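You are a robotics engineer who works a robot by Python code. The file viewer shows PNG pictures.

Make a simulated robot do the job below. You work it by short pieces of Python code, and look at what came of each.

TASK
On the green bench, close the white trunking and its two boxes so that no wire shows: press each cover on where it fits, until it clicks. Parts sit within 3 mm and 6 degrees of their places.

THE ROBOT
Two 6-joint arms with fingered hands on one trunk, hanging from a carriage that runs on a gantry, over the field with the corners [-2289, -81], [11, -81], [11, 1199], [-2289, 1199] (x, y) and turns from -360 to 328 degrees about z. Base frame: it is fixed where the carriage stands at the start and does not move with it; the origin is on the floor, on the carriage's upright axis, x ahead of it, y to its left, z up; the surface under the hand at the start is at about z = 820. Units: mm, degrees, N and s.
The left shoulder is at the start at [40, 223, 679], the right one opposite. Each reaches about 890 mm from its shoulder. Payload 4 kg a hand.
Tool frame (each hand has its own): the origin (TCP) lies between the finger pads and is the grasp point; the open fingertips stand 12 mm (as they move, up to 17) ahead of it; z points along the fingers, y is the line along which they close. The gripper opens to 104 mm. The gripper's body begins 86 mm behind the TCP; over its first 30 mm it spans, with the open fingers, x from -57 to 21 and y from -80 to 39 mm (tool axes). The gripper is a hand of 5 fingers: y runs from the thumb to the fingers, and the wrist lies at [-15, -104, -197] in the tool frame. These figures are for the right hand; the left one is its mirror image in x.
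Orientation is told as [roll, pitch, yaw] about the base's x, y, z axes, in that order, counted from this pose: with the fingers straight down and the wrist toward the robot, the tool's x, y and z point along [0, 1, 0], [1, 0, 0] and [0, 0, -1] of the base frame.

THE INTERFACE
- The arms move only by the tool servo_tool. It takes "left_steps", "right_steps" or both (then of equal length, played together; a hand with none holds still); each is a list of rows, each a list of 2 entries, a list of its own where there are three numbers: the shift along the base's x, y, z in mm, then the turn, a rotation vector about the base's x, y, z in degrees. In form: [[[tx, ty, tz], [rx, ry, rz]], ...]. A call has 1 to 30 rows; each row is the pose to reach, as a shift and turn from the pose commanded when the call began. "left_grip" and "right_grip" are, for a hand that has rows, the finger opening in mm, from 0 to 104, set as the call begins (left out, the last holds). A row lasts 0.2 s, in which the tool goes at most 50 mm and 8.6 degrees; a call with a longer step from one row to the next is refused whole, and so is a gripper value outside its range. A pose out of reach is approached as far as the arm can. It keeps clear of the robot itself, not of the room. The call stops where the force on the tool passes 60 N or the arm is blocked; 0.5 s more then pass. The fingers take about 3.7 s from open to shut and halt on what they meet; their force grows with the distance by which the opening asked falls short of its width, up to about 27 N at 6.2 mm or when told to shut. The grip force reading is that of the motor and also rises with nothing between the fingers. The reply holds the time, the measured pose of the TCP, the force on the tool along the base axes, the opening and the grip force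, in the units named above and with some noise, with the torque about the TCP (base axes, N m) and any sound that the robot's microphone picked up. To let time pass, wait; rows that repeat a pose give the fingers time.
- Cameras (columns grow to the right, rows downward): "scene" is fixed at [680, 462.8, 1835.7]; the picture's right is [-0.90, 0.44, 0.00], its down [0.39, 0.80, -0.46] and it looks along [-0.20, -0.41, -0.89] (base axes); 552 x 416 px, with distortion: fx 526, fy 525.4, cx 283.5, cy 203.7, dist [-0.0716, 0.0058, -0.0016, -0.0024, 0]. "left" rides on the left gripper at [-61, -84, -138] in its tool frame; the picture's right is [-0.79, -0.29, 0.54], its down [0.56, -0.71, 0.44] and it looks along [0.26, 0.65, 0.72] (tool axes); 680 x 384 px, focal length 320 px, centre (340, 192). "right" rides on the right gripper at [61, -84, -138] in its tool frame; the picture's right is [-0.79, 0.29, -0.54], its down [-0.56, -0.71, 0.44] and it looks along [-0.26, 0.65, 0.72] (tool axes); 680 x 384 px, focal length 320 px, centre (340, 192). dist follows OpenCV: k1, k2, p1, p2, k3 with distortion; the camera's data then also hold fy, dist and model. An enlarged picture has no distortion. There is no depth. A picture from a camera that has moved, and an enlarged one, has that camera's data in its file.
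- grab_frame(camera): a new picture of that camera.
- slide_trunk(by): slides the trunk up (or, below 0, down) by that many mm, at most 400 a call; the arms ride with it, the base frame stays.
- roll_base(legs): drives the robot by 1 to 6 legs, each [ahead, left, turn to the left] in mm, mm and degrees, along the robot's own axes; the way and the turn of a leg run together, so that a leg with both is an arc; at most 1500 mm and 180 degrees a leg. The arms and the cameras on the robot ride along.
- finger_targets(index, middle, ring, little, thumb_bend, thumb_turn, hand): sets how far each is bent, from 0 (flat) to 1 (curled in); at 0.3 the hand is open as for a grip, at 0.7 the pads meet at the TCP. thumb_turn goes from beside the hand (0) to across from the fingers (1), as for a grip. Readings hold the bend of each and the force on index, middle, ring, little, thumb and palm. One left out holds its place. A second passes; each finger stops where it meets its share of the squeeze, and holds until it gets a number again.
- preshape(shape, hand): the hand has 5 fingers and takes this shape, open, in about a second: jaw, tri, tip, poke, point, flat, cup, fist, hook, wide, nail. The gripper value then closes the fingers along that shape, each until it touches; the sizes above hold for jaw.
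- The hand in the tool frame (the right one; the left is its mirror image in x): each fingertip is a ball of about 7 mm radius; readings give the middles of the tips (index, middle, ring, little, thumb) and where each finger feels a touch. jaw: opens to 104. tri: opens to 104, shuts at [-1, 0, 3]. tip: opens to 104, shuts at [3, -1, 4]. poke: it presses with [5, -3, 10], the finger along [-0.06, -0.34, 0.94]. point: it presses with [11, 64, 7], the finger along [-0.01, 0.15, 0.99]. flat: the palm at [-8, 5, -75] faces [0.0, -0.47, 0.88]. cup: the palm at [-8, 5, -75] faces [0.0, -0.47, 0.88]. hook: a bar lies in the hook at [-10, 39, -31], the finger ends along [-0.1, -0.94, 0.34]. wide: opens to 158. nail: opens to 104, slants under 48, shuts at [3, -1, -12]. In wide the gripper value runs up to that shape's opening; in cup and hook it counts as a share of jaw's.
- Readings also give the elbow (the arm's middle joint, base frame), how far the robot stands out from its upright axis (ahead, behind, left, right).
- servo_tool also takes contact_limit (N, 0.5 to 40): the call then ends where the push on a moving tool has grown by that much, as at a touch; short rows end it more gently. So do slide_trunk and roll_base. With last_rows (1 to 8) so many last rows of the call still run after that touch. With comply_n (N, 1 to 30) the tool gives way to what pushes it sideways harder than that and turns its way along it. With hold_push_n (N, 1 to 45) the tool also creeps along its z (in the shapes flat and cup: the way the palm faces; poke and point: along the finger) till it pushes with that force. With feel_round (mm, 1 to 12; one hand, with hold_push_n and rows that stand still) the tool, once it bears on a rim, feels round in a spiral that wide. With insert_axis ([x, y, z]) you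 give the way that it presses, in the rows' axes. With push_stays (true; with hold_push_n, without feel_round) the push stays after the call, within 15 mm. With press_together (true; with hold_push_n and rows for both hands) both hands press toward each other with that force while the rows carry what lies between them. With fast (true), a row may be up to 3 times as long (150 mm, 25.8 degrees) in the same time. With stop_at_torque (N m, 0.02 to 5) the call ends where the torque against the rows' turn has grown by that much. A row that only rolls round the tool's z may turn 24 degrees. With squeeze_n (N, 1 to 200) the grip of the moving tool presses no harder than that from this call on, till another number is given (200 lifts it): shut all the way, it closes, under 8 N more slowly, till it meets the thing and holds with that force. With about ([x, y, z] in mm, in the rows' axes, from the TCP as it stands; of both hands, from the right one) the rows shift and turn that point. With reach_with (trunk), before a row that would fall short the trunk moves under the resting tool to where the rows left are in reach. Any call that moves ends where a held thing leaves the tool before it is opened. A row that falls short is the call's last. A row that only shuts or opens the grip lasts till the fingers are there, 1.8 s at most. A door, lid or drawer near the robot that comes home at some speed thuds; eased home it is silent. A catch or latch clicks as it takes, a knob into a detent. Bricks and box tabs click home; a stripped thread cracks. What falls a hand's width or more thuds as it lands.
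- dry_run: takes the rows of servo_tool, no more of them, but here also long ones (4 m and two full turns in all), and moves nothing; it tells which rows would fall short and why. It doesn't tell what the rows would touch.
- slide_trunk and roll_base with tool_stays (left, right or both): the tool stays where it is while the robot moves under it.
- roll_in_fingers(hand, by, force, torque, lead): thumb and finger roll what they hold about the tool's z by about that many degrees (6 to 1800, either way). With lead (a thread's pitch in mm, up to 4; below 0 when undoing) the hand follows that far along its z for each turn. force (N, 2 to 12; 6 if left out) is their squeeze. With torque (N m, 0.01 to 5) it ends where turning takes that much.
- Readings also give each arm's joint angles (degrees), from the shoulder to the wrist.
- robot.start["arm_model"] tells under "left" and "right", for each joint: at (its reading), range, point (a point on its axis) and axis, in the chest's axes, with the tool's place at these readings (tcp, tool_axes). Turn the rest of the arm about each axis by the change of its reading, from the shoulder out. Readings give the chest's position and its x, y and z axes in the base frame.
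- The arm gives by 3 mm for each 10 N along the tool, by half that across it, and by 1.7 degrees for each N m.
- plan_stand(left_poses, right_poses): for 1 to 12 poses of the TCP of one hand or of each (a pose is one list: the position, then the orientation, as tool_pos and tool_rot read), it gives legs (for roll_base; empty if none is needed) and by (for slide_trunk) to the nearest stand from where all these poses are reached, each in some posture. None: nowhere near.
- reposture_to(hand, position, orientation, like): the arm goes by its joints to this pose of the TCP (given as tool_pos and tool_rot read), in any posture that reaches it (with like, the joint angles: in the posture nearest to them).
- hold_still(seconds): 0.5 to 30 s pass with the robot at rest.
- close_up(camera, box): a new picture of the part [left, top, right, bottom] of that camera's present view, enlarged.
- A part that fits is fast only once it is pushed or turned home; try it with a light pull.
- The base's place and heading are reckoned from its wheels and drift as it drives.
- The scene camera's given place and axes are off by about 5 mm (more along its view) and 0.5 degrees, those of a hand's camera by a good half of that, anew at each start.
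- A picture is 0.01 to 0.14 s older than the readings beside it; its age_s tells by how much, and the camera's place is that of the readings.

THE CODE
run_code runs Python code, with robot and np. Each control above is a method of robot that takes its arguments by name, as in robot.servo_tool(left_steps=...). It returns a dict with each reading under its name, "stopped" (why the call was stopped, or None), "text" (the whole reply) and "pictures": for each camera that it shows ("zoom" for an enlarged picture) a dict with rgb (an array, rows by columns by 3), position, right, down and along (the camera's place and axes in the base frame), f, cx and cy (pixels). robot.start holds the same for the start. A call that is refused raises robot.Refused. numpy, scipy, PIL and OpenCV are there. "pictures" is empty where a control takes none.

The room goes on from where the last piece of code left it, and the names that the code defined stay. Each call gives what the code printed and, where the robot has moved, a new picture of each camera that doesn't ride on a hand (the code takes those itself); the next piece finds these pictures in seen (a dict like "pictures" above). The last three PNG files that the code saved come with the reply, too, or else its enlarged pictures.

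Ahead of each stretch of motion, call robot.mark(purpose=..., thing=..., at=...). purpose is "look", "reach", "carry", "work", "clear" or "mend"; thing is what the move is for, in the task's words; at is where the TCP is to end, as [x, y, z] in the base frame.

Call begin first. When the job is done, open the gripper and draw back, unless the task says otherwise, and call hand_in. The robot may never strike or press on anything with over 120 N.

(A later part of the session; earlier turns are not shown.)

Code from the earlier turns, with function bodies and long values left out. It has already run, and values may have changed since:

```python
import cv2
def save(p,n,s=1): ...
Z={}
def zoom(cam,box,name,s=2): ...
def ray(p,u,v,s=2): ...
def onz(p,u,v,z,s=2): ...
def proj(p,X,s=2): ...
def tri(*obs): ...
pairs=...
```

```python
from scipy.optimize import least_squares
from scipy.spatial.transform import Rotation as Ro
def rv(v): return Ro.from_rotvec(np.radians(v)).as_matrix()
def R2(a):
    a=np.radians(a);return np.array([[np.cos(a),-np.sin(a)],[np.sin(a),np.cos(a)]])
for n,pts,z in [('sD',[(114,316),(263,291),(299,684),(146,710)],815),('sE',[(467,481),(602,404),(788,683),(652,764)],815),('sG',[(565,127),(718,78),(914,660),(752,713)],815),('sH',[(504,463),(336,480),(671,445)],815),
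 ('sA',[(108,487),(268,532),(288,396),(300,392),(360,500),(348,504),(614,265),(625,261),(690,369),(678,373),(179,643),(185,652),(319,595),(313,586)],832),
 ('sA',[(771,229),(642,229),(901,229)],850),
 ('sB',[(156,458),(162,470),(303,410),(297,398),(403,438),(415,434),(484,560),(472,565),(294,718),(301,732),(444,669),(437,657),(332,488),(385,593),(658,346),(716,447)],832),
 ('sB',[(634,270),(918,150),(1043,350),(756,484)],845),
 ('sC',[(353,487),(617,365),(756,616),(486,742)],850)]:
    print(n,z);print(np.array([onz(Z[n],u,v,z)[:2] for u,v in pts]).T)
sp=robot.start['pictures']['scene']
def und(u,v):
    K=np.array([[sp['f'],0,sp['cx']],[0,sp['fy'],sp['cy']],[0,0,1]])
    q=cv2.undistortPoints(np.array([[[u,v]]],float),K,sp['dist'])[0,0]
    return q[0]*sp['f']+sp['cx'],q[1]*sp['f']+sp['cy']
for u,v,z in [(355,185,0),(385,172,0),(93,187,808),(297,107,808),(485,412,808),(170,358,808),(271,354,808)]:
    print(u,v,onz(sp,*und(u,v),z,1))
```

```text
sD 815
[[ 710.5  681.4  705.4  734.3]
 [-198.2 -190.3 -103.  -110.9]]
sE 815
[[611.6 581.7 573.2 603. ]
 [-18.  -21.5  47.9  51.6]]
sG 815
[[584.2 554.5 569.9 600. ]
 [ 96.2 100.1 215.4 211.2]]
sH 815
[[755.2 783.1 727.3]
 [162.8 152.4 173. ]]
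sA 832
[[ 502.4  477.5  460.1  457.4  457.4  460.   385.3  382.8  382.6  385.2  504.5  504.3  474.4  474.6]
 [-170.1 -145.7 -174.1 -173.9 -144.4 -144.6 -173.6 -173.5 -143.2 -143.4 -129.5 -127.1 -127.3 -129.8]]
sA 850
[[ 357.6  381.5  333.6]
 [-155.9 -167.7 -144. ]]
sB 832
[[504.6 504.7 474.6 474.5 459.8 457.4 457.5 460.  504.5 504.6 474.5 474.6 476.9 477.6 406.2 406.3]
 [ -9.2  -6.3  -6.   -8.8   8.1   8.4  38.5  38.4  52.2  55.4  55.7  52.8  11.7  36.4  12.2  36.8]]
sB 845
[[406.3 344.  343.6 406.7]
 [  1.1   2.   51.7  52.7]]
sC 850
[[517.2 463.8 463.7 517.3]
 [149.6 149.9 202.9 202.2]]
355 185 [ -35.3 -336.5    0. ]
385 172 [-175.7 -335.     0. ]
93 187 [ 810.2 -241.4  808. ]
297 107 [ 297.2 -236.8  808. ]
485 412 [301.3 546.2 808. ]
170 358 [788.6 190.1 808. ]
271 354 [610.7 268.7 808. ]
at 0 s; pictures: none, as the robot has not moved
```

```python
src=r'''
import numpy as np, cv2
from scipy.optimize import least_squares
from scipy.spatial.transform import Rotation as Ro
from scipy.ndimage import map_coordinates, gaussian_filter
def rv(v): return Ro.from_rotvec(np.radians(v)).as_matrix()
def R2(a):
    a=np.radians(a);return np.array([[np.cos(a),-np.sin(a)],[np.sin(a),np.cos(a)]])
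def rect(x0,x1,y0,y1): return np.array([[x0,y0],[x1,y0],[x1,y1],[x0,y1]],float)
def circ(x,y,r,n=36):
    a=np.arange(n)*2*np.pi/n; r=r*(1+0.0025*(36/n)**2)
    return np.stack([x+r*np.cos(a),y+r*np.sin(a)],1)
def shape(P,k):
    if k in 'abcd': return rect(-P['cw']/2,P['cw']/2,-P[k+'l']/2,P[k+'l']/2),P['ch']
    h=P['fw']/2;e=P['fe']
    if k=='T': return np.array([[h,-e],[h,e],[-h,e],[-h,h],[-e,h],[-e,-h],[-h,-h],[-h,-e]]),P['fh']
    if k=='L': return np.array([[h,-h],[h,e],[-h,e],[-h,h],[-e,h],[-e,-h]]),P['fh']
    if k=='S': return rect(-P['Sw']/2,P['Sw']/2,-P['Sw']/2,P['Sw']/2),P['Sh']
    if k=='R': return circ(0,0,P['Rw']/2),P['Sh']
def place(poly,x,y,a,z):
    q=poly@R2(a).T+[x,y]; return np.c_[q,np.full(len(q),z)]
def fixed(P):
    h=P['w']/2;yL=P['yL'];b=P['br'];t=P['bt']/2;bw=P['bw']/2;s=P['sq']/2
    pl=lambda poly,z: place(poly,P['tx'],P['ty'],P['ta'],z)
    F={}
    ys=P['ysq']-s
    F['trunk']=(pl(np.array([[h,yL-h],[h,ys],[-h,ys],[-h,h],[P['xs'],h],[P['xs'],-h],[-h,-h],[-h,yL+h],[P['xr'],yL+h],[P['xr'],yL-h]]),P['zt']),P['zt']-P['zboard'],1,[1,4,8])
    g=h-P['wt']
    F['trunk_in']=(pl(np.array([[g,yL-g],[g,ys],[-g,ys],[-g,g],[P['xs'],g],[P['xs'],-g],[-g,-g],[-g,yL+g],[P['xr'],yL+g],[P['xr'],yL-g]]),P['zt']),0,-1,[1,4,8])
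    zb=P['zt']+P['bh'];hb=P['bh']
    for n,r in dict(b1=rect(-bw,bw,b-t,b+t),b2=rect(-bw,bw,-b-t,-b+t),b3=rect(-b-t,-b+t,-bw,bw),b4=rect(-bw,bw,yL+b-t,yL+b+t),b5=rect(-b-t,-b+t,yL-bw,yL+bw),b6=rect(P['xr']-t,P['xr']+t,yL-bw,yL+bw)).items():
        F[n]=(pl(r,zb),hb,1,[])
    F['sq']=(pl(rect(-s,s,P['ysq']-s,P['ysq']+s),P['zsq']),P['zsq']-P['zboard'],1,[])
    s2=s-P['sqt']
    F['sq_in']=(pl(rect(-s2,s2,P['ysq']-s2,P['ysq']+s2),P['zsq']),0,-1,[])
    F['rd']=(pl(circ(P['xc'],yL,P['rd']/2),P['zrd']),P['zrd']-P['zboard'],1,[])
    F['rd_in']=(pl(circ(P['xc'],yL,P['rd']/2-P['rdt']),P['zrd']),0,-1,[])
    F['sw']=(pl(rect(P['xs']-63,P['xs'],-26,26),P['zsw']),P['zsw']-P['zboard'],1,[0,1,2,3])
    return F
def model(P,covers):
    F=fixed(P)
    for k in covers:
        poly,h=shape(P,k)
        F[k]=(place(poly,P[k+'x'],P[k+'y'],P[k+'a'],P['zb']+h),h,1,[])
    return F
def cam(p,P):
    M=np.stack([p['right'],p['down'],p['along']],1).astype(float)
    u,_,vt=np.linalg.svd(M);M=u@vt
    c=p['cam'][0]
    dt=np.array([P[c+'_t%d'%i] for i in range(3)]);dr=np.array([P[c+'_r%d'%i] for i in range(3)])
    o=np.array(p['position'],float)+M@dt; M=M@rv(dr)
    g=p.get('grp')
    if g is not None and g+'_t0' in P:
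        o=o+np.array([P[g+'_t%d'%i] for i in range(3)]); M=rv([P[g+'_r%d'%i] for i in range(3)])@M
    return o,M,p['f'],np.array([p['cx'],p['cy']])
def pj(C,X):
    q=(np.atleast_2d(X)-C[0])@C[1]
    return q[:,:2]/q[:,2:]*C[2]+C[3]
def bp(C,u,v,z):
    d=C[1]@np.array([(u-C[3][0])/C[2],(v-C[3][1])/C[2],1]);return C[0]+d*(z-C[0][2])/d[2]
def inpoly(poly,Q):
    x=Q[:,0][:,None];y=Q[:,1][:,None];a=poly[:,:2];b=np.roll(a,-1,0)
    with np.errstate(all='ignore'):
        c=((a[:,1]>y)!=(b[:,1]>y))&(x<(b[:,0]-a[:,0])*(y-a[:,1])/(b[:,1]-a[:,1])+a[:,0])
    return c.sum(1)%2==1
def hidden(F,name,X,o):
    hid=np.zeros(len(X),bool)
    for n,(V,h,pol,sk) in F.items():
        if h<=0 or n==name: continue
        zt=V[:,2].mean()
        if zt<X[:,2].mean()+0.5: continue
        for z in np.linspace(max(zt-h,X[:,2].mean()),zt,5):
            Q=X+(o-X)*((z-X[:,2])/(o[2]-X[:,2]))[:,None]
            for dd in ([1.2,1.2,0],[-1.2,-1.2,0],[0,0,0]): hid|=inpoly(V,Q+dd)
    return hid
def measure(p,C,F,rng=3,step=3,names=None,thr=6,mask=None):
    G=gaussian_filter(p['rgb'].astype(float).min(2),0.6);H,W=G.shape
    out=[]
    for n,(V,h,pol,sk) in F.items():
        if names is not None and n not in names: continue
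        I=[];Tt=[]
        for i in range(len(V)):
            if i in sk: continue
            L=np.linalg.norm(V[(i+1)%len(V)]-V[i]);m=max(1,int(L/step))
            I+=[i]*m;Tt+=list((np.arange(m)+.5)/m)
        if not I: continue
        I=np.array(I);Tt=np.array(Tt);A=V[I];B=V[(I+1)%len(V)];X=A+(B-A)*Tt[:,None]
        e=(B-A)/np.linalg.norm(B-A,axis=1)[:,None]
        u=pj(C,X);t=pj(C,X+e*.1)-u;t/=np.linalg.norm(t,axis=1)[:,None]
        nn=np.stack([t[:,1],-t[:,0]],1)
        ow=pj(C,X+np.stack([e[:,1],-e[:,0],0*e[:,0]],1)*.1)-u
        nn*=np.sign((nn*ow).sum(1))[:,None]*pol
        ok=(u[:,0]>rng+2)&(u[:,0]<W-rng-2)&(u[:,1]>rng+2)&(u[:,1]<H-rng-2)&(((X-C[0])@C[1])[:,2]>20)
        if not ok.any(): continue
        ok&=~hidden(F,n,X,C[0])
        mk=mask if mask is not None else p.get('mask')
        if mk is not None: ok&=~mk[np.clip(u[:,1].astype(int),0,H-1),np.clip(u[:,0].astype(int),0,W-1)]
        s=np.arange(-rng-.5,rng+.51,.25)
        prof=0
        for dt in (-1.5,0,1.5):
            Q=u[:,None]+nn[:,None]*s[None,:,None]+t[:,None]*dt
            prof=prof+map_coordinates(G,[Q[...,1]-.5,Q[...,0]-.5],order=1,mode='nearest')/3
        g=prof[:,:-4]-prof[:,4:];sc=s[2:-2];j=g.argmax(1);gm=g.max(1)
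        ok&=(gm>thr)&(j>0)&(j<len(sc)-1)
        wg=np.clip(g-0.6*gm[:,None],0,None)*(abs(sc[None]-sc[j][:,None])<1.6)
        d=(wg*sc).sum(1)/(wg.sum(1)+1e-9)
        if ok.any(): out.append((n,I[ok],Tt[ok],(u+nn*d[:,None])[ok],nn[ok]))
    return out
def eres(C,F,meas):
    r=[]
    for n,I,Tt,q,nn in meas:
        V=F[n][0];X=V[I]+(V[(I+1)%len(V)]-V[I])*Tt[:,None]
        r.append(((pj(C,X)-q)*nn).sum(1))
    return np.concatenate(r) if r else np.zeros(0)
def draw(p,C,F,fn,s=2,meas=None,names=None,bottom=False):
    im=cv2.resize(p['rgb'],None,fx=s,fy=s,interpolation=cv2.INTER_CUBIC)
    for n,(V,h,pol,sk) in F.items():
        if names is not None and n not in names: continue
        if (((V-C[0])@C[1])[:,2]<10).any(): continue
        cv2.polylines(im,[np.round((pj(C,V)*s-.5)*16).astype(np.int32)],True,(255,0,0),1,cv2.LINE_AA,4)
        if bottom and h>0: cv2.polylines(im,[np.round((pj(C,V-[0,0,h])*s-.5)*16).astype(np.int32)],True,(255,0,255),1,cv2.LINE_AA,4)
    for m in meas or []:
        for q in m[3]: cv2.circle(im,tuple(int(x) for x in np.round(q*s-.5)),1,(0,255,0),-1)
    cv2.imwrite(fn,im[...,::-1])
'''
open('vis.py','w').write(src);exec(src)
for n in Z: Z[n]['cam']='scene' if n[0]=='s' else 'right'
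def zoom(cam_,box,name,s=2,sv=True):
    r=robot.close_up(camera=cam_,box=[float(b) for b in box]);z=r['pictures']['zoom'];z['cam']=cam_
    Z[name]=z
    if sv: save(z,name+'.png',s)
    return z
zoom('right',[80,130,360,288],'rC',sv=False)
for n in ['rA','rB','rC']: print(Z[n]['position'],Z[n]['along']*1000,Z[n]['right']*1000)
P=dict(zb=804,zboard=816,zt=830,bh=2,zsq=848,zrd=848,zsw=842,tx=489.6,ty=23.2,ta=0,w=25,wt=2,yL=-182,br=30.7,bt=2.7,bw=30,sq=53.5,sqt=2.7,ysq=152.5,xs=-83.5,xr=-105.6,xc=-132.5,rd=53.5,rdt=2.7,
 cw=30.3,ch=10,fw=35.3,fe=39,fh=14,Sw=59,Sh=10,Rw=59.3,al=52,bl=70,cl=90.5,dl=116,
 ax=567,ay=-70,aa=-2,bx=592.4,by=15,ba=7,cx=708,cy=-150.6,ca=-15.3,dx=577.2,dy=155.7,da=-7.7,Tx=649,Ty=139,Ta=203,Lx=628,Ly=-168,La=61,Sx=696,Sy=38,Sa=-5.3,Rx=755.2,Ry=162.8,Ra=0)
for c in 'srl':
    for i in range(3): P[c+'_t%d'%i]=0;P[c+'_r%d'%i]=0
# manual picks: (picture,object,vertex,drop(0 top,1 bottom),u,v)
MP=[]
for key,ob,vi in [('T1','T',1),('T2','T',2),('T3','T',3),('T4','T',4),('T5','T',5),('T6','T',6),('T7','T',7),('T8','T',0),('S1','S',1),('S2','S',0),('S3','S',3),('S4','S',2),('a1','a',1),('a2','a',0),('a3','a',3),('a4','a',2),('L1','L',5),('L2','L',4),('L3','L',3),('L4','L',2),('L5','L',1),('L6','L',0),('corner_out','trunk',0),('br_L_out','b4',1),('br_T_out','b2',1),('br_T2_out','b1',1)]:
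    for n,u,v in pairs[key]: MP.append((n,ob,vi,0,u,v))
MP+=[('sD','c',1,0,114,316),('sD','c',0,0,263,291),('sD','c',3,0,299,684),('sD','c',2,0,146,710),('sE','b',1,0,467,481),('sE','b',0,0,602,404),('sE','b',3,0,788,683),('sE','b',2,0,652,764),
('sG','d',1,0,565,127),('sG','d',0,0,718,78),('sG','d',3,0,914,660),('sG','d',2,0,752,713),('rA','d',1,0,273,623),('rA','d',0,0,116,704),
('sD','c',3,1,312,707),('sD','c',2,1,159,734),('sE','b',3,1,792,705),('sE','b',2,1,657,785),('sE','a',3,1,700,285),('sE','a',2,1,558,339),('rA','d',0,1,124,732),
('sD','L',0,1,479,398),('sD','L',1,1,752,413),('rA','T',1,1,506,489),('rA','T',0,1,62,348),('sF','T',5,1,707,823),('sF','S',2,1,245,439),('sF','S',3,1,548,333),('rA','S',0,1,878,666),
('sC','sq',1,0,353,487),('sC','sq',0,0,617,365),('sC','sq',3,0,756,616),('sC','sq',2,0,486,742),('sC','sq',2,1,485,796),('sC','sq',3,1,747,671),
('sA','b6',0,0,625,261),('sA','b6',3,0,690,369),('sA','b5',1,0,288,396),('sA','b5',3,0,360,500),('sB','b3',1,0,403,438),('sB','b3',3,0,484,560),('sB','trunk',5,0,658,346),('sB','trunk',4,0,717,448),
('sA','b6',3,2,690,412),('sA','b5',3,2,365,545),('sB','b3',3,2,484,596),('sB','b1',2,2,304,768),('sB','b2',2,2,166,509),('sB','sw',2,0,757,486),('sB','sw',2,1,753,532),
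('rB','b2',0,0,274,342),('rB','b4',0,0,827,609),('sB','b2',0,0,297,398),('sA','b4',0,0,313,586)]
prior={}
for i in range(3):
    prior['s_t%d'%i]=(0,[4,4,7][i]);prior['s_r%d'%i]=(0,.5);prior['r_t%d'%i]=(0,[2.2,2.2,3.5][i]);prior['r_r%d'%i]=(0,.3)
ALL='abcdTLSR'
def solve(P,free,fun,loss='soft_l1'):
    x0=np.array([P[k] for k in free],float)
    def f(x):
        Q=dict(P);Q.update(zip(free,x))
        r=fun(Q); r=np.sign(r)*np.sqrt(2*(np.sqrt(1+r*r)-1)) if loss=='soft_l1' else r
        pr=[(Q[k]-prior[k][0])/prior[k][1] if k in prior else (Q[k]-P[k])/30 for k in free]
        return np.r_[r,pr]
    s=least_squares(f,x0,method='lm')
    Q=dict(P);Q.update(zip(free,s.x))
    sd=np.sqrt(np.diag(np.linalg.inv(s.jac.T@s.jac)))
    return Q,dict(zip(free,sd))
def mres(Q,F=None):
    F=F or model(Q,ALL);Cs={n:cam(Z[n],Q) for n in set(m[0] for m in MP)};r=[]
    for n,ob,vi,dr,u,v in MP:
        X=F[ob][0][vi].copy()
        if dr==1: X[2]-=F[ob][1]
        if dr==2: X[2]=Q['zboard']
        r.append(pj(Cs[n],X)[0]-[u/2,v/2])
    return np.concatenate(r)
free=[k for k in P if k[:2]!='l_' and k!='Ra']
P,sd=solve(P,free,lambda Q:mres(Q)/0.7)
r=mres(P);print(r.std(),abs(r).max())
print({k:(round(float(P[k]),2),round(float(sd[k]),2)) for k in free})
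```

```text
[ 415.3  -80.9 1170.3] [ 646.5 -257.2 -718.3] [ 289.1 -788.7  542.6]
[ 415.3  -80.9 1170.3] [ 646.5 -257.2 -718.3] [ 289.1 -788.7  542.6]
[ 415.3  -80.9 1170.3] [ 646.5 -257.2 -718.3] [ 289.1 -788.7  542.6]
0.4793398992769973 2.755168708441829
{'zb': (816.26, 3.94), 'zboard': (832.23, 3.84), 'zt': (845.79, 3.79), 'bh': (2.67, 0.43), 'zsq': (861.74, 3.72), 'zrd': (848.0, 30.0), 'zsw': (853.41, 4.02), 'tx': (485.41, 2.43), 'ty': (16.6, 2.11), 'ta': (-0.02, 0.24), 'w': (25.04, 0.37), 'wt': (2.0, 30.0), 'yL': (-182.08, 1.3), 'br': (30.65, 0.23), 'bt': (2.73, 0.19), 'bw': (30.08, 0.26), 'sq': (53.12, 0.43), 'sqt': (2.7, 30.0), 'ysq': (151.16, 1.08), 'xs': (-84.11, 0.69), 'xr': (-105.06, 0.78), 'xc': (-132.5, 30.0), 'rd': (53.5, 30.0), 'rdt': (2.7, 30.0), 'cw': (30.0, 0.24), 'ch': (10.56, 0.27), 'fw': (35.07, 0.27), 'fe': (38.24, 0.28), 'fh': (13.48, 0.25), 'Sw': (58.16, 0.43), 'Sh': (9.72, 0.34), 'Rw': (59.3, 30.0), 'al': (49.9, 0.42), 'bl': (70.05, 0.56), 'cl': (90.89, 0.7), 'dl': (115.97, 0.85), 'ax': (561.22, 2.63), 'ay': (-76.36, 2.23), 'aa': (-2.89, 0.32), 'bx': (586.96, 2.63), 'by': (6.58, 2.17), 'ba': (7.05, 0.3), 'cx': (702.33, 3.19), 'cy': (-158.86, 2.63), 'ca': (-15.0, 0.27), 'dx': (571.68, 2.59), 'dy': (147.12, 2.38), 'da': (-7.61, 0.26), 'Tx': (642.98, 2.79), 'Ty': (130.95, 2.4), 'Ta': (202.7, 0.26), 'Lx': (620.97, 2.91), 'Ly': (-168.99, 2.55), 'La': (60.26, 0.3), 'Sx': (688.42, 2.97), 'Sy': (31.69, 2.3), 'Sa': (-5.47, 0.27), 'Rx': (755.2, 30.0), 'Ry': (162.8, 30.0), 's_t0': (1.03, 3.06), 's_r0': (0.68, 0.12), 's_t1': (-1.06, 2.96), 's_r1': (-0.03, 0.15), 's_t2': (-2.43, 6.13), 's_r2': (-0.11, 0.23), 'r_t0': (-0.46, 2.03), 'r_r0': (-0.07, 0.18), 'r_t1': (-0.29, 2.11), 'r_r1': (-0.06, 0.15), 'r_t2': (2.14, 2.91), 'r_r2': (0.11, 0.18)}
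at 0 s; pictures: 017_zoom.png
```

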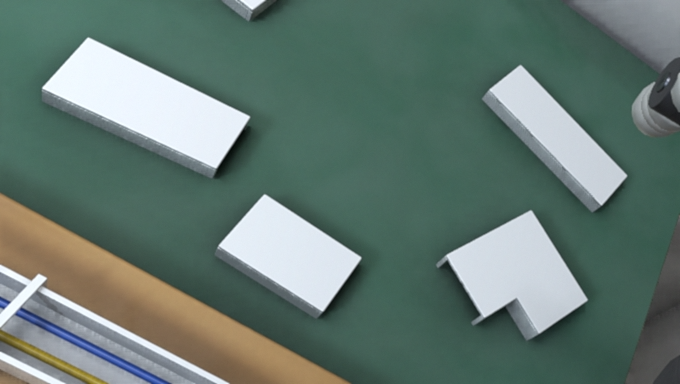

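```python
prior['zb']=(820,3)
P['zrd']=P['zsq']
q=bp(cam(Z['sH'],P),252,231.5,P['zb']+P['Sh']);P['Rx'],P['Ry']=q[:2];P['Rw']=58.3
q=bp(cam(Z['sA'],P),771/2,229/2,P['zrd']);print(q,q[0]-P['tx'],q[1]-P['ty']);P['xc']=q[0]-P['tx'];P['rd']=53
names0=['sA','sB','sC','sD','sE','sF','sG','sH','rA','rB','rC']
import time
for it,rng in enumerate([3,2]):
    t0=time.time()
    F=model(P,ALL);ME={n:measure(Z[n],cam(Z[n],P),F,rng=rng) for n in names0}
    def fun(Q):
        F=model(Q,ALL)
        return np.concatenate([eres(cam(Z[n],Q),F,ME[n])/0.4 for n in names0]+[mres(Q,F)/0.8])
    P,sd=solve(P,free,fun)
    F=model(P,ALL);print({n:round(float(eres(cam(Z[n],P),F,ME[n]).std()),2) for n in names0},time.time()-t0)
def show(keys): print(', '.join('%s=%.2f(%.2f)'%(k,P[k],sd.get(k,0)) for k in keys))
show(free)
draw(Z['sA'],cam(Z['sA'],P),F,'o1.png',meas=ME['sA'])
draw(Z['rB'],cam(Z['rB'],P),F,'o2.png',meas=ME['rB'])
```

```text
[ 352.6 -165.8  861.7] -132.8037852256573 -182.3625897502135
{'sA': 0.26, 'sB': 0.2, 'sC': 0.15, 'sD': 0.23, 'sE': 0.23, 'sF': 0.22, 'sG': 0.14, 'sH': 0.21, 'rA': 0.16, 'rB': 0.17, 'rC': 0.23} 2.2053682804107666
{'sA': 0.23, 'sB': 0.19, 'sC': 0.16, 'sD': 0.23, 'sE': 0.23, 'sF': 0.22, 'sG': 0.14, 'sH': 0.21, 'rA': 0.16, 'rB': 0.17, 'rC': 0.23} 1.5906140804290771
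zb=819.65(2.35), zboard=835.08(2.33), zt=849.05(2.26), bh=1.84(0.04), zsq=863.99(2.22), zrd=864.27(2.22), zsw=856.49(2.50), tx=485.88(2.19), ty=17.33(2.00), ta=-0.03(0.22), w=25.16(0.14), wt=2.06(0.02), yL=-181.46(1.04), br=30.58(0.18), bt=3.16(0.03), bw=30.22(0.18), sq=53.14(0.31), sqt=2.49(0.03), ysq=150.35(0.86), xs=-83.54(0.56), xr=-104.69(0.60), xc=-132.30(0.76), rd=53.31(0.31), rdt=2.80(0.05), cw=30.11(0.17), ch=10.09(0.19), fw=35.08(0.20), fe=38.19(0.22), fh=13.20(0.19), Sw=58.11(0.33), Sh=9.60(0.19), Rw=59.04(0.34), al=50.22(0.29), bl=70.22(0.40), cl=90.90(0.53), dl=116.15(0.67), ax=561.45(2.30), ay=-75.29(2.01), aa=-2.87(0.23), bx=587.10(2.27), by=7.27(2.02), ba=6.90(0.23), cx=701.89(2.66), cy=-157.57(2.27), ca=-15.05(0.23), dx=571.88(2.24), dy=147.40(2.23), da=-7.55(0.23), Tx=642.89(2.36), Ty=131.07(2.24), Ta=202.58(0.23), Lx=620.82(2.50), Ly=-167.49(2.19), La=60.13(0.23), Sx=688.09(2.46), Sy=32.16(2.13), Sa=-5.52(0.23), Rx=748.25(2.66), Ry=154.26(2.42), s_t0=1.33(2.75), s_r0=0.60(0.02), s_t1=-3.10(2.02), s_r1=-0.05(0.11), s_t2=-0.99(5.71), s_r2=-0.05(0.20), r_t0=-0.35(1.92), r_r0=0.08(0.12), r_t1=-0.73(1.93), r_r1=-0.05(0.10), r_t2=1.51(2.48), r_r2=0.25(0.16)
at 0 s; pictures: o1.png, o2.png
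```

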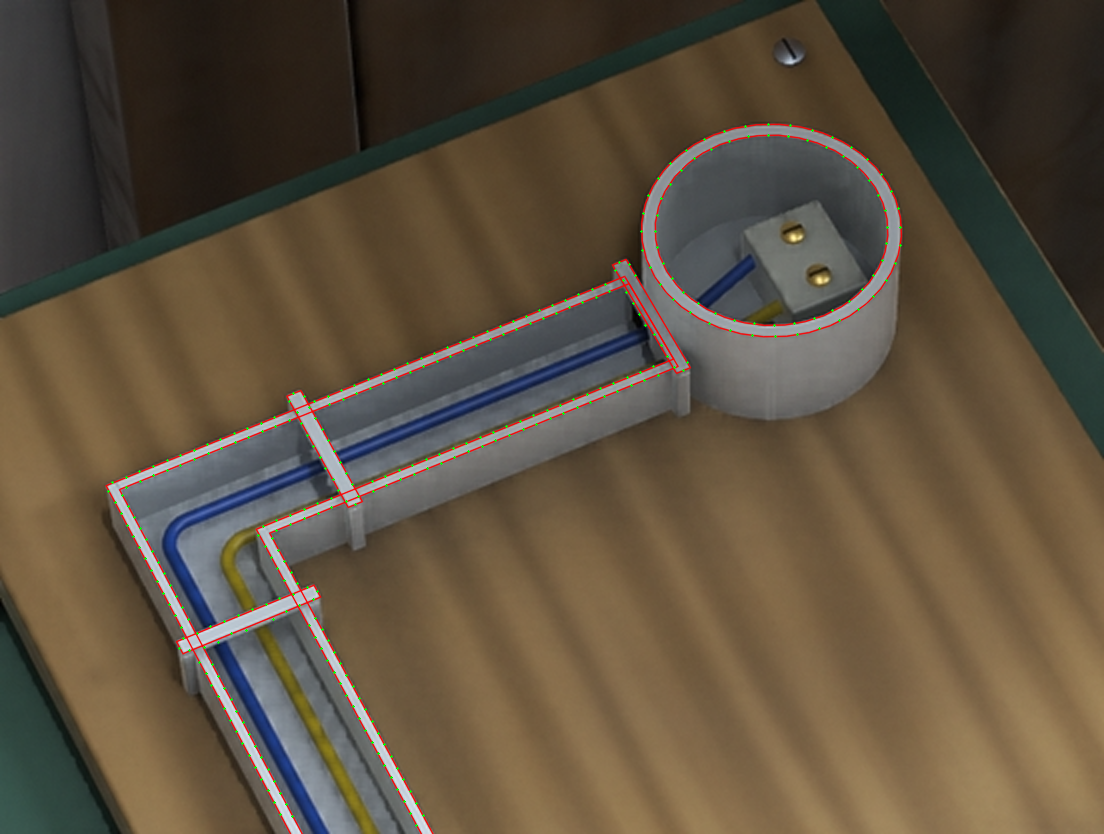

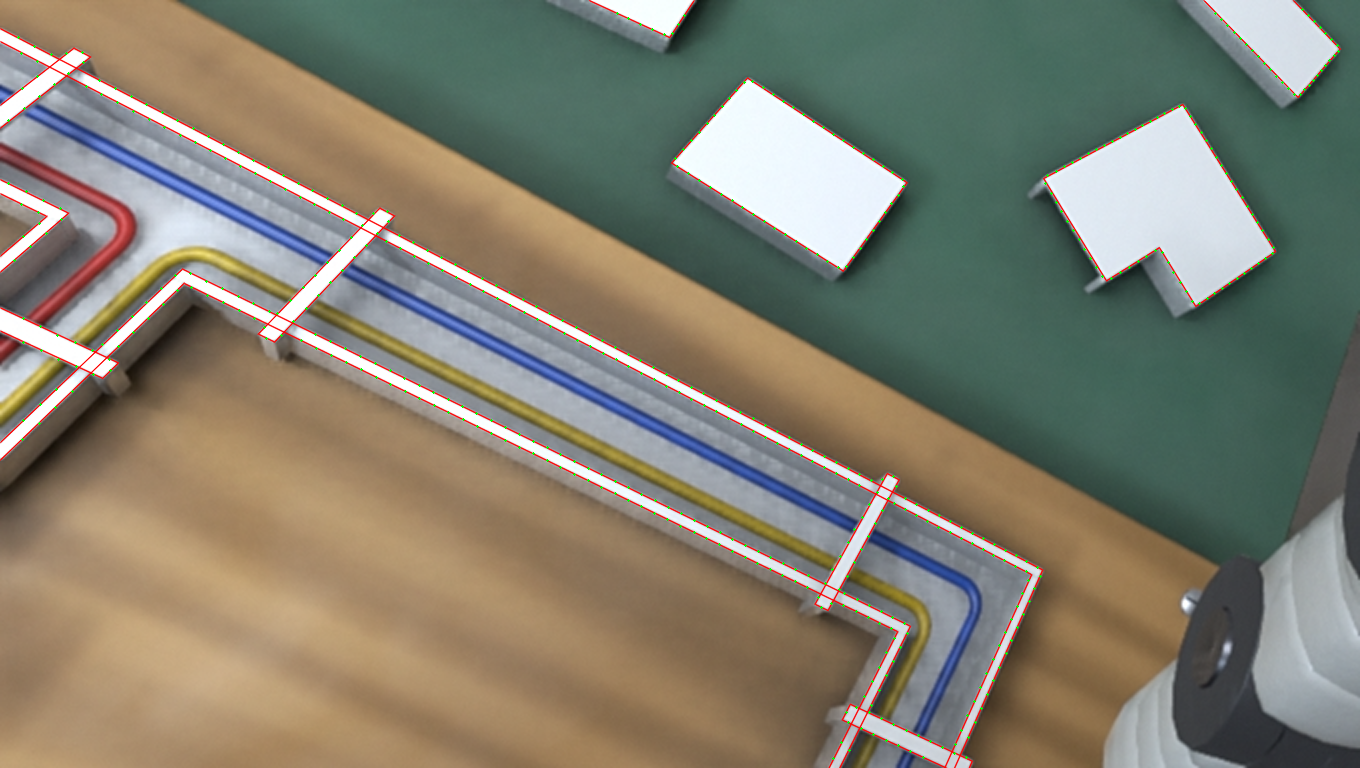

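```python
AM=robot.start['arm_model']
R0=np.array([[0,1,0],[1,0,0],[0,0,-1.]]).T
def Rtool(rpy): return Ro.from_euler('xyz',rpy,degrees=True).as_matrix()@R0
def rpy_of(R): return Ro.from_matrix(R@R0.T).as_euler('xyz',degrees=True)
def rod(a,t):
    K=np.array([[0,-a[2],a[1]],[a[2],0,-a[0]],[-a[1],a[0],0]]);return np.eye(3)+np.sin(t)*K+(1-np.cos(t))*K@K
def fk(h,q,cz=680):
    m=AM[h];R=np.eye(3);t=np.array([0,0,cz*1.]);pts=[];axs=[]
    for i in range(7):
        a=np.array(m['axis'][i]);p=np.array(m['point'][i]);pts.append(R@p+t)
        n=np.linalg.norm(a);axs.append(R@a)
        if n<.5: continue
        Ri=rod(a/n,np.radians(q[i]-m['at'][i]));t=t+R@(p-Ri@p);R=R@Ri
    return R@np.array(m['tcp'])+t,R@np.array(m['tool_axes']).T,np.array(pts),np.array(axs)
def ik(h,pos,R,q0,cz,n=60):
    q=np.array(q0,float);rg=np.array(AM[h]['range'])
    for _ in range(n):
        p,Rc,pts,ax=fk(h,q,cz);e=np.r_[pos-p,Ro.from_matrix(R@Rc.T).as_rotvec()*200]
        if np.linalg.norm(e)<.1: break
        J=np.r_[np.cross(ax,p-pts).T,ax.T*200]
        dq=np.degrees(J.T@np.linalg.solve(J@J.T+100*np.eye(6),e));dq*=min(1,25/max(abs(dq).max(),1e-6))
        q=np.clip(q+dq,rg[:,0],rg[:,1])
    return q,np.linalg.norm(e),pts
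def margin(h,q):
    rg=np.array(AM[h]['range']);m=np.minimum(q-rg[:,0],rg[:,1]-q);m[2]=999;return m.min(),int(m.argmin())
qr=np.array(robot.start['right_joint angles'])
rs=np.random.RandomState(0)
def allik(h,pos,R,cz,N=25):
    rg=np.array(AM[h]['range']);S=[]
    for _ in range(N):
        q,e,pts=ik(h,np.array(pos,float),R,rs.uniform(rg[:,0],rg[:,1]),cz,40)
        if e<.5 and not any(abs(q-s[0]).max()<3 for s in S): S.append((q,pts))
    return S
for cz in [680,900,1100,1300]:
    print('cz',cz)
    for nm,pos,yaw in [('dpick',[572,147,832],-8),('dplace',[486,-73,853],0),('cpick',[702,-158,832],-15),('b+',[418,-164,853],90),('b-',[418,-164,853],-90),('a+',[428,17,853],90),('a-',[428,17,853],-90),('R',[748,154,832],20),('Rp',[354,-164,868],0)]:
        for q,pts in allik('right',pos,Rtool([0,0,yaw]),cz,12): print('  ',nm,q,'elb',pts[3],'wr',pts[5])
```

```text
cz 680
cz 900
   cpick [  70.9  -15.9    0.    63.7  -22.2 -100.3   17.6] elb [ 362.8 -128.9  820.6] wr [ 597.2 -145.5 1029.3]
cz 1100
   cpick [ 48.9 -16.3   0.   66.7 -25.1 -81.6  19.9] elb [ 309.  -126.4  906. ] wr [ 597.1 -145.5 1029.3]
cz 1300
   cpick [ 41.8 -13.1   0.   41.4 -28.7 -51.3  32.4] elb [ 286.2 -144.8 1070.6] wr [ 597.1 -145.5 1029.3]
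   b+ [   9.7   -0.4    0.   108.7   40.2 -112.4  -72.1] elb [ 127.7 -220.5  965.9] wr [ 433.  -268.5 1050.3]
   b+ [  10.9   14.9    0.    90.8 -127.5   99.2   97.3] elb [ 132.6 -311.5  979.1] wr [ 433.  -268.5 1050.3]
   a+ [  12.6  -13.1    0.    89.1 -155.5   99.2   97.2] elb [ 142.5 -145.1  979.4] wr [ 443.   -87.5 1050.3]
at 0 s; pictures: none, as the robot has not moved
```

```python
poses=dict(dp=([572,147,836],-8),dq=([486,-73,857],0),cp=([702,-158,836],-15),cq=([486,95,857],0),ap=([561,-75,836],-3),aq=([428,17,857],90),aq2=([428,17,857],-90),bp=([587,7,836],7),bq=([418,-164,857],90),bq2=([418,-164,857],-90),
 Lp=([597,-154,836],60),Lq=([486,-137,857],0),Tp=([669,142,836],-67),Tq=([458,17,857],90),Sp=([688,32,836],-5),Sq=([486,168,872],0),Rp=([748,154,836],0),Rq=([354,-164,872],0))
def evalstand(bx,by,hd,cz,verbose=False):
    Rb=rv([0,0,hd]);res={}
    for nm,(pos,yaw) in poses.items():
        ms=[]
        for dz in (0,70):
            p=Rb.T@(np.array(pos,float)+[-bx,-by,dz]);y=yaw-hd
            q,e,pts=ik('right',p,Rtool([0,0,y]),[25,5,0,50,y*.45,-50,-y*.8],cz,40)
            m=margin('right',q);ms.append(min(m[0],abs(q[5])-8) if e<.5 else -e)
            if verbose and dz==0: print(nm,q,round(e,1),'elb',Rb@pts[3]+[bx,by,0],'wr',Rb@pts[5]+[bx,by,0])
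        res[nm]=min(ms)
    return res
out=[]
for cz in [1250,1320,1390,1460]:
    for by in [220,280,340]:
        for bx in [0,-50]:
            r=evalstand(bx,by,0,cz);o=sorted(r.items(),key=lambda kv:kv[1])
            print(cz,by,bx,[(k,round(v)) for k,v in o[:5]])
```

```text
1250 220 0 [('Sq', -320), ('dp', -128), ('cq', -122), ('Rq', -91), ('aq2', -87)]
1250 220 -50 [('Sq', -205), ('Tp', -153), ('dp', -74), ('cq', -69), ('Rp', -53)]
1250 280 0 [('Rq', -214), ('Sq', -156), ('dp', -35), ('bq2', -31), ('Tq', -7)]
1250 280 -50 [('Sq', -96), ('Rq', -76), ('Rp', -35), ('Tp', -33), ('Lp', -24)]
1250 340 0 [('Rq', -208), ('Sq', -30), ('bq2', -20), ('Lp', -6), ('aq2', -2)]
1250 340 -50 [('Rq', -137), ('Lp', -54), ('cp', -39), ('Rp', -31), ('Tp', -11)]
1320 220 0 [('Sq', -241), ('Tp', -108), ('dp', -95), ('cq', -88), ('aq2', -67)]
1320 220 -50 [('Tp', -227), ('Sq', -169), ('Rp', -69), ('dp', -47), ('cq', -42)]
1320 280 0 [('Rq', -214), ('Sq', -120), ('Tp', -33), ('Rp', -17), ('dp', -9)]
1320 280 -50 [('Tp', -178), ('Sq', -70), ('Rp', -60), ('Lp', -51), ('cp', -49)]
1320 340 0 [('Rq', -113), ('Lp', -41), ('cp', -22), ('Rp', -11), ('Sq', -7)]
1320 340 -50 [('Rq', -137), ('Tp', -118), ('Lp', -84), ('cp', -66), ('Rp', -63)]
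1390 220 0 [('Tp', -249), ('Sq', -176), ('Rp', -67), ('dp', -54), ('cq', -47)]
1390 220 -50 [('Tp', -348), ('Sq', -125), ('Rp', -107), ('cp', -66), ('Lp', -56)]
1390 280 0 [('Tp', -198), ('Sq', -78), ('Rp', -57), ('Lp', -44), ('cp', -38)]
1390 280 -50 [('Tp', -315), ('Rp', -97), ('Lp', -82), ('cp', -78), ('Sp', -41)]
1390 340 0 [('Tp', -151), ('Lp', -79), ('cp', -55), ('Rp', -50), ('Rq', -9)]
1390 340 -50 [('Tp', -288), ('Lp', -115), ('cp', -95), ('Rp', -92), ('Sp', -44)]
1460 220 0 [('Tp', -379), ('Sq', -117), ('Rp', -106), ('cp', -65), ('Lp', -56)]
1460 220 -50 [('Tp', -352), ('Rp', -143), ('cp', -104), ('Lp', -87), ('Sp', -83)]
1460 280 0 [('Tp', -223), ('Rp', -95), ('Lp', -82), ('cp', -76), ('Sp', -42)]
1460 280 -50 [('Tp', -403), ('Rp', -133), ('cp', -115), ('Lp', -113), ('Sp', -80)]
1460 340 0 [('Tp', -225), ('Lp', -117), ('cp', -92), ('Rp', -88), ('Sp', -44)]
1460 340 -50 [('Tp', -425), ('Lp', -147), ('cp', -130), ('Rp', -128), ('Sp', -82)]
at 0 s; pictures: none, as the robot has not moved
```

```python
p0,Rz0,pts0,ax0=fk('right',np.zeros(7),0)
np.set_printoptions(precision=2);print(p0,Rz0,pts0,ax0,sep='\n');np.set_printoptions(precision=1)
ax0n=[a/np.linalg.norm(a) if np.linalg.norm(a)>.5 else a for a in ax0]
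Wt=Rz0.T@(pts0[5]-p0);print(Wt)
qq=np.arange(2,144.1,.5);Wq=np.array([pts0[3]+rod(ax0n[3],np.radians(a))@(pts0[5]-pts0[3])-pts0[1] for a in qq]);Dq=np.linalg.norm(Wq,axis=1);print(Dq[[0,10,20,40,-1]])
def sub1(w,u,v):
    u=u-w*(w@u);v=v-w*(w@v);return np.arctan2(w@np.cross(u,v),u@v)
def sub2(w1,w2,u,v):
    d=w1@w2;al=(d*(w2@u)-w1@v)/(d*d-1);be=(d*(w1@v)-w2@u)/(d*d-1);c=np.cross(w1,w2)
    g=(u@u-al*al-be*be-2*al*be*d)/(c@c)
    if g<0: return []
    return [(sub1(w1,z,v),sub1(w2,u,z)) for z in [al*w1+be*w2+s*np.sqrt(g)*c for s in (1,-1)]]
i0=Dq.argmax()
def aik(pos,R,cz):
    W=pos+R@Wt-pts0[1]-[0,0,cz];D=np.linalg.norm(W)
    if D>Dq[i0] or D<Dq[-1]: return []
    q4=np.radians(np.interp(-D,-Dq[i0:],qq[i0:]));R4=rod(ax0n[3],q4);u=pts0[3]+R4@(pts0[5]-pts0[3])-pts0[1];S=[]
    for q1,q2 in sub2(ax0n[0],ax0n[1],u,W):
        if abs(q2)>np.pi/2: continue
        Rw=(rod(ax0n[0],q1)@rod(ax0n[1],q2)@R4).T@R@Rz0.T
        for q5,q6 in sub2(ax0n[4],ax0n[5],ax0n[6],Rw@ax0n[6]):
            R7=(rod(ax0n[4],q5)@rod(ax0n[5],q6)).T@Rw
            S.append(np.degrees([q1,q2,0,q4,q5,q6,sub1(ax0n[6],ax0n[5],R7@ax0n[5])]))
    return sorted(S,key=lambda q:q[5])
print(aik(np.array([702,-158,832.]),Rtool([0,0,-15]),1300))
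def pm(pos,yaw,bx,by,hd,cz):
    Rb=rv([0,0,hd]);ms=[]
    for dz in (0,55):
        S=aik(Rb.T@(np.array(pos,float)+[-bx,-by,dz]),Rtool([0,0,yaw-hd]),cz)
        if not S: return -99
        ms.append(min(margin('right',S[0])[0],abs(S[0][5])-8,S[0][3]-15))
    return min(ms)
out=[]
t0=time.time()
for hd in [0,10,20,30,40]:
  for cz in [1200,1250,1300,1350]:
    for by in [100,160,220,280,340,400]:
        for bx in [0,-50]:
            r={k:pm(*v,bx,by,hd,cz) for k,v in poses.items()}
            r['aq']=max(r['aq'],r.pop('aq2'));r['bq']=max(r['bq'],r.pop('bq2'))
            r['Rq']=max(pm(poses['Rq'][0],y,bx,by,hd,cz) for y in (-90,-60,-30,0,30,60))
            r['Sq']=max(pm(poses['Sq'][0],y,bx,by,hd,cz) for y in (0,90))
            o=sorted(r.items(),key=lambda kv:kv[1]);out.append((o[0][1],hd,cz,by,bx,[(k,round(v)) for k,v in o[:5]]))
out.sort(key=lambda o:-o[0])
for o in out[:15]: print(o[1:])
print(time.time()-t0)
```

```text
[   4.89 -270.56 -873.44]
[[-0.   0.8 -0.6]
 [ 1.  -0.  -0. ]
 [-0.  -0.6 -0.8]]
[[  40.   -152.3     0.  ]
 [  40.   -223.      0.  ]
 [  40.06 -223.03 -103.2 ]
 [  70.34 -223.04 -344.14]
 [  40.08 -223.02 -442.97]
 [  40.12 -285.58 -652.97]
 [  40.15 -285.58 -707.95]]
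[[ 0. -1.  0.]
 [-1.  0. -0.]
 [ 0.  0.  0.]
 [ 0. -1.  0.]
 [ 0. -0. -1.]
 [ 0. -1.  0.]
 [ 0. -0. -1.]]
[ -15.  -104.5 -197.3]
[656.9 658.4 658.7 655.6 268.9]
[array([ 41.3, -14. ,   0. ,  48.1, -27.6, -57. ,  29.4]), array([  41.3,  -14. ,    0. ,   48.1,  152.4,   57. , -150.6])]
(10, 1350, 280, 0, [('Lp', 3), ('Tp', 10), ('dp', 10), ('Rp', 12), ('Sq', 12)])
(10, 1300, 220, 0, [('dp', -1), ('cq', 0), ('Tp', 4), ('Rq', 4), ('Sq', 4)])
(0, 1250, 280, 0, [('Sq', -5), ('dp', -5), ('Tp', -1), ('cq', -1), ('Tq', 2)])
(20, 1350, 160, 0, [('bq', -7), ('cq', 2), ('dp', 3), ('Rq', 4), ('Tp', 9)])
(10, 1200, 220, -50, [('Rq', -7), ('Sq', -3), ('dp', 1), ('cq', 3), ('Tq', 4)])
(10, 1250, 280, -50, [('Rq', -10), ('Sq', 3), ('Rp', 6), ('Lp', 7), ('Tp', 11)])
(0, 1200, 280, 0, [('Sq', -11), ('dp', -7), ('Tq', -3), ('cq', -3), ('aq', -3)])
(0, 1200, 340, 0, [('Rq', -12), ('Sq', -7), ('Tq', 1), ('aq', 3), ('Lp', 3)])
(30, 1350, 100, 0, [('Rq', -14), ('bq', -12), ('cq', 2), ('dp', 6), ('Lq', 13)])
(20, 1300, 100, 0, [('cq', -14), ('bq', -14), ('Rq', -12), ('dp', -6), ('Tp', 4)])
(0, 1250, 220, 0, [('cq', -16), ('dp', -14), ('Tp', -5), ('Sq', -5), ('aq', -4)])
(10, 1250, 160, 0, [('cq', -18), ('Rq', -16), ('dp', -12), ('Sq', -3), ('Tp', -2)])
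(0, 1200, 220, 0, [('cq', -19), ('dp', -16), ('Rq', -12), ('Sq', -11), ('aq', -9)])
(10, 1200, 160, 0, [('cq', -22), ('Rq', -21), ('bq', -21), ('dp', -15), ('Sq', -9)])
(10, 1250, 220, 0, [('Rq', -23), ('bq', -17), ('dp', -3), ('Sq', -3), ('cq', -3)])
2.986238956451416
at 0 s; pictures: none, as the robot has not moved
```

```python
out=[]
for hd in [6,9,12,15,18]:
  for cz in [1270,1290,1310,1330,1350]:
    for by in [200,225,250,275,300,325]:
            bx=4
            r={k:pm(*v,bx,by,hd,cz) for k,v in poses.items()}
            r['aq']=max(r['aq'],r.pop('aq2'));r['bq']=max(r['bq'],r.pop('bq2'))
            r['Rq']=max(pm(poses['Rq'][0],y,bx,by,hd,cz) for y in (-90,-60,-30,0,30,60))
            r['Sq']=max(pm(poses['Sq'][0],y,bx,by,hd,cz) for y in (0,90))
            o=sorted(r.items(),key=lambda kv:kv[1]);out.append((o[0][1],hd,cz,by,bx,[(k,round(v)) for k,v in o[:6]]))
out.sort(key=lambda o:-o[0])
for o in out[:6]: print(o[1:])
_,hd,cz,by,bx,_=out[0]
def jq(pos,rpy,bx,by,hd,cz):
    Rb=rv([0,0,hd]);S=aik(Rb.T@(np.array(pos,float)-[bx,by,0]),Rb.T@Rtool(rpy),cz)
    if not S: return None
    pts=fk('right',S[0],cz)[2]@Rb.T+[bx,by,0];return S[0],pts[3],pts[5]
for k,(pos,y) in poses.items(): print(k,jq(pos,[0,0,y],bx,by,hd,cz))
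for y in (-90,-60,-30,0,30,60): print(y,pm(poses['Rq'][0],y,bx,by,hd,cz),pm(poses['Rp'][0],y,bx,by,hd,cz))
for c in range(680,1340,80): print(c,[ (lambda s: None if s is None else s[0])(jq([499,-141,1033],[0,0,0],0,b_,h_,c)) for b_,h_ in ((0,0),(by,hd))])
print(robot.plan_stand(right_poses=[list(map(float,poses[k][0]))+[0,0,poses[k][1]] for k in ['dp','dq','cp','cq','aq','bq','Lp','Lq','Tp','Tq','Sq','Rp']])['text'])
```

```text
(9, 1350, 275, 4, [('dp', 8), ('Tp', 8), ('Lp', 9), ('Sq', 11), ('Rp', 12), ('cq', 14)])
(12, 1350, 250, 4, [('dp', 7), ('Tp', 9), ('Rq', 11), ('cq', 12), ('Sq', 12), ('Rp', 19)])
(15, 1350, 225, 4, [('dp', 7), ('Rq', 8), ('Tp', 9), ('cq', 10), ('Sq', 14), ('Rp', 19)])
(12, 1350, 275, 4, [('Rq', 5), ('Tp', 11), ('dp', 11), ('Sq', 14), ('Lp', 16), ('cq', 19)])
(9, 1350, 250, 4, [('dp', 4), ('Tp', 6), ('Rp', 6), ('cq', 8), ('Sq', 11), ('Rq', 12)])
(6, 1330, 275, 4, [('dp', 4), ('Tp', 5), ('Sq', 7), ('cq', 9), ('Rp', 10), ('Lp', 13)])
dp (array([  9.4, -13.1,   0. ,  90.2, -24.4, -64.3,  18.6]), array([ 150. ,  151.5, 1024.4]), array([ 462.1,  145.6, 1059.3]))
dq (array([-13.1,  28.7,   0. , 105.5,  16. , -55.2,  20.1]), array([  65.6, -108.4, 1049.2]), array([ 383.3,  -93.7, 1037.9]))
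cp (array([ 37.2,  21.9,   0. ,  36.8,  12. , -40. ,   9.3]), array([ 313. ,  -31.6, 1113.9]), array([ 593.8, -147.6, 1020.8]))
cq (array([ -5.4,  -7.4,   0. , 111.3, -11.6, -68.9,   6.4]), array([  69.4,  104.2, 1007.4]), array([ 378.1,   79.2, 1066.5]))
ap (array([  2.1,  22.3,   0. ,  88.7,  13.9, -54.7,  14.1]), array([ 140.1,  -61.6, 1033. ]), array([ 456.6,  -88.5, 1018.7]))
aq (array([ -0.7,  24.8,   0. ,  94.5,  61.2, -86.2, -79.3]), array([ 127.1,  -77.6, 1037.3]), array([445.5, -80.6, 991.1]))
aq2 (array([   0.7,  -13.5,    0. ,  105. ,  -52.4, -105.4,   84.9]), array([  99.7,  145.4, 1015.7]), array([ 397.7,  131.8, 1106.3]))
bp (array([  8.7,  12.2,   0. ,  86.4,  11.2, -58.1,   1.4]), array([ 169.5,    1.9, 1022.1]), array([ 486.4,  -21.9, 1021.2]))
bq (array([  -3.3,   46.2,    0. ,   72.1,   85.9,  -80.3, -102.7]), array([ 133.8, -181.9, 1110.6]), array([ 409.9, -274.9,  972.5]))
bq2 (array([  -7.4,   21.9,    0. ,  103.9,  -14.9, -102.9,   98.1]), array([  87.5,  -67.7, 1029.5]), array([ 399.7,  -52.1, 1068.4]))
Lp (array([ 39.2,  31.2,   0. ,  24.1,  65. , -68.7, -95.9]), array([ 313.3,  -82.3, 1141.1]), array([ 539.2, -235.8,  970.8]))
Lq (array([-16.8,  40.4,   0. ,  99.3,  26.2, -45. ,  21.2]), array([  67.3, -166.6, 1090.3]), array([ 380.6, -165.1, 1029.1]))
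Tp (array([ 44.4, -13.7,   0. ,  33.6, -47.6, -79.8,  94.8]), array([ 318. ,  181.3, 1132.1]), array([ 618.8,  247. , 1081.4]))
Tq (array([  5.2,  23.2,   0. ,  88.3,  59.7, -87.9, -81.1]), array([ 157.8,  -63.6, 1037.7]), array([475.9, -79.8, 992.6]))
Sp (array([ 28. ,   5.6,   0. ,  61.2,  -3.5, -53.1,  14.2]), array([ 268.8,   56.9, 1061.8]), array([ 582.6,   26.6, 1037.1]))
Sq (array([ -3.2, -22.9,   0. , 111.5, -24.2, -69.6,   0.4]), array([  70. ,  195.5, 1031.9]), array([ 374.2,  147.5, 1093.9]))
Rp (array([ 48.4,  -4.6,   0. ,  26.6, -15.7, -39.5,  20.4]), array([ 347.4,  131.6, 1145.1]), array([ 647.4,  141.3, 1049.7]))
Rq None
-90 1.768225229818995 -99
-60 14.295330405519167 -99
-30 -99 -99
0 -99 11.573582712408161
30 -99 -99
60 -99 -99
680 [array([ 139.5,  -11.4,    0. ,   16.2,    2.8, -118.5,   12.5]), None]
760 [array([ 113.4,  -14.4,    0. ,   62.7,   -5.2, -139.4,   10.1]), array([ 119.7,   22.4,    0. ,   55.8,   -3.5, -137.3,  -17.6])]
840 [array([  98.5,  -18. ,    0. ,   83.6,  -15. , -145.3,    3.5]), array([ 101.5,   28.6,    0. ,   78. ,   11.4, -142.7,   -9.5])]
920 [array([  85. ,  -22.4,    0. ,   98.8,  -27.2, -146. ,   -6. ]), array([  83.4,   37.2,    0. ,   93.6,   31.4, -139.6,    4.2])]
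1000 [array([  71.6,  -27.5,    0. ,  110.4,  -38. , -141.9,  -15.1]), array([  61.8,   50.1,    0. ,  105.2,   50.6, -125.3,   17.6])]
1080 [array([  57.9,  -32.6,    0. ,  118.8,  -44.2, -133.8,  -21.1]), None]
1160 [array([  44. ,  -36.5,    0. ,  123.8,  -44.7, -123.1,  -23.3]), None]
1240 [array([  30.7,  -37.7,    0. ,  125.2,  -40.7, -111.3,  -22.2]), None]
1320 [array([ 19. , -35.7,   0. , 122.9, -34.2, -99.2, -18.8]), None]
legs: [[11.2, 225.0, 0.0], [0.0, 0.0, 30.0]]
by: 700.0
at 0 s; pictures: scene
```

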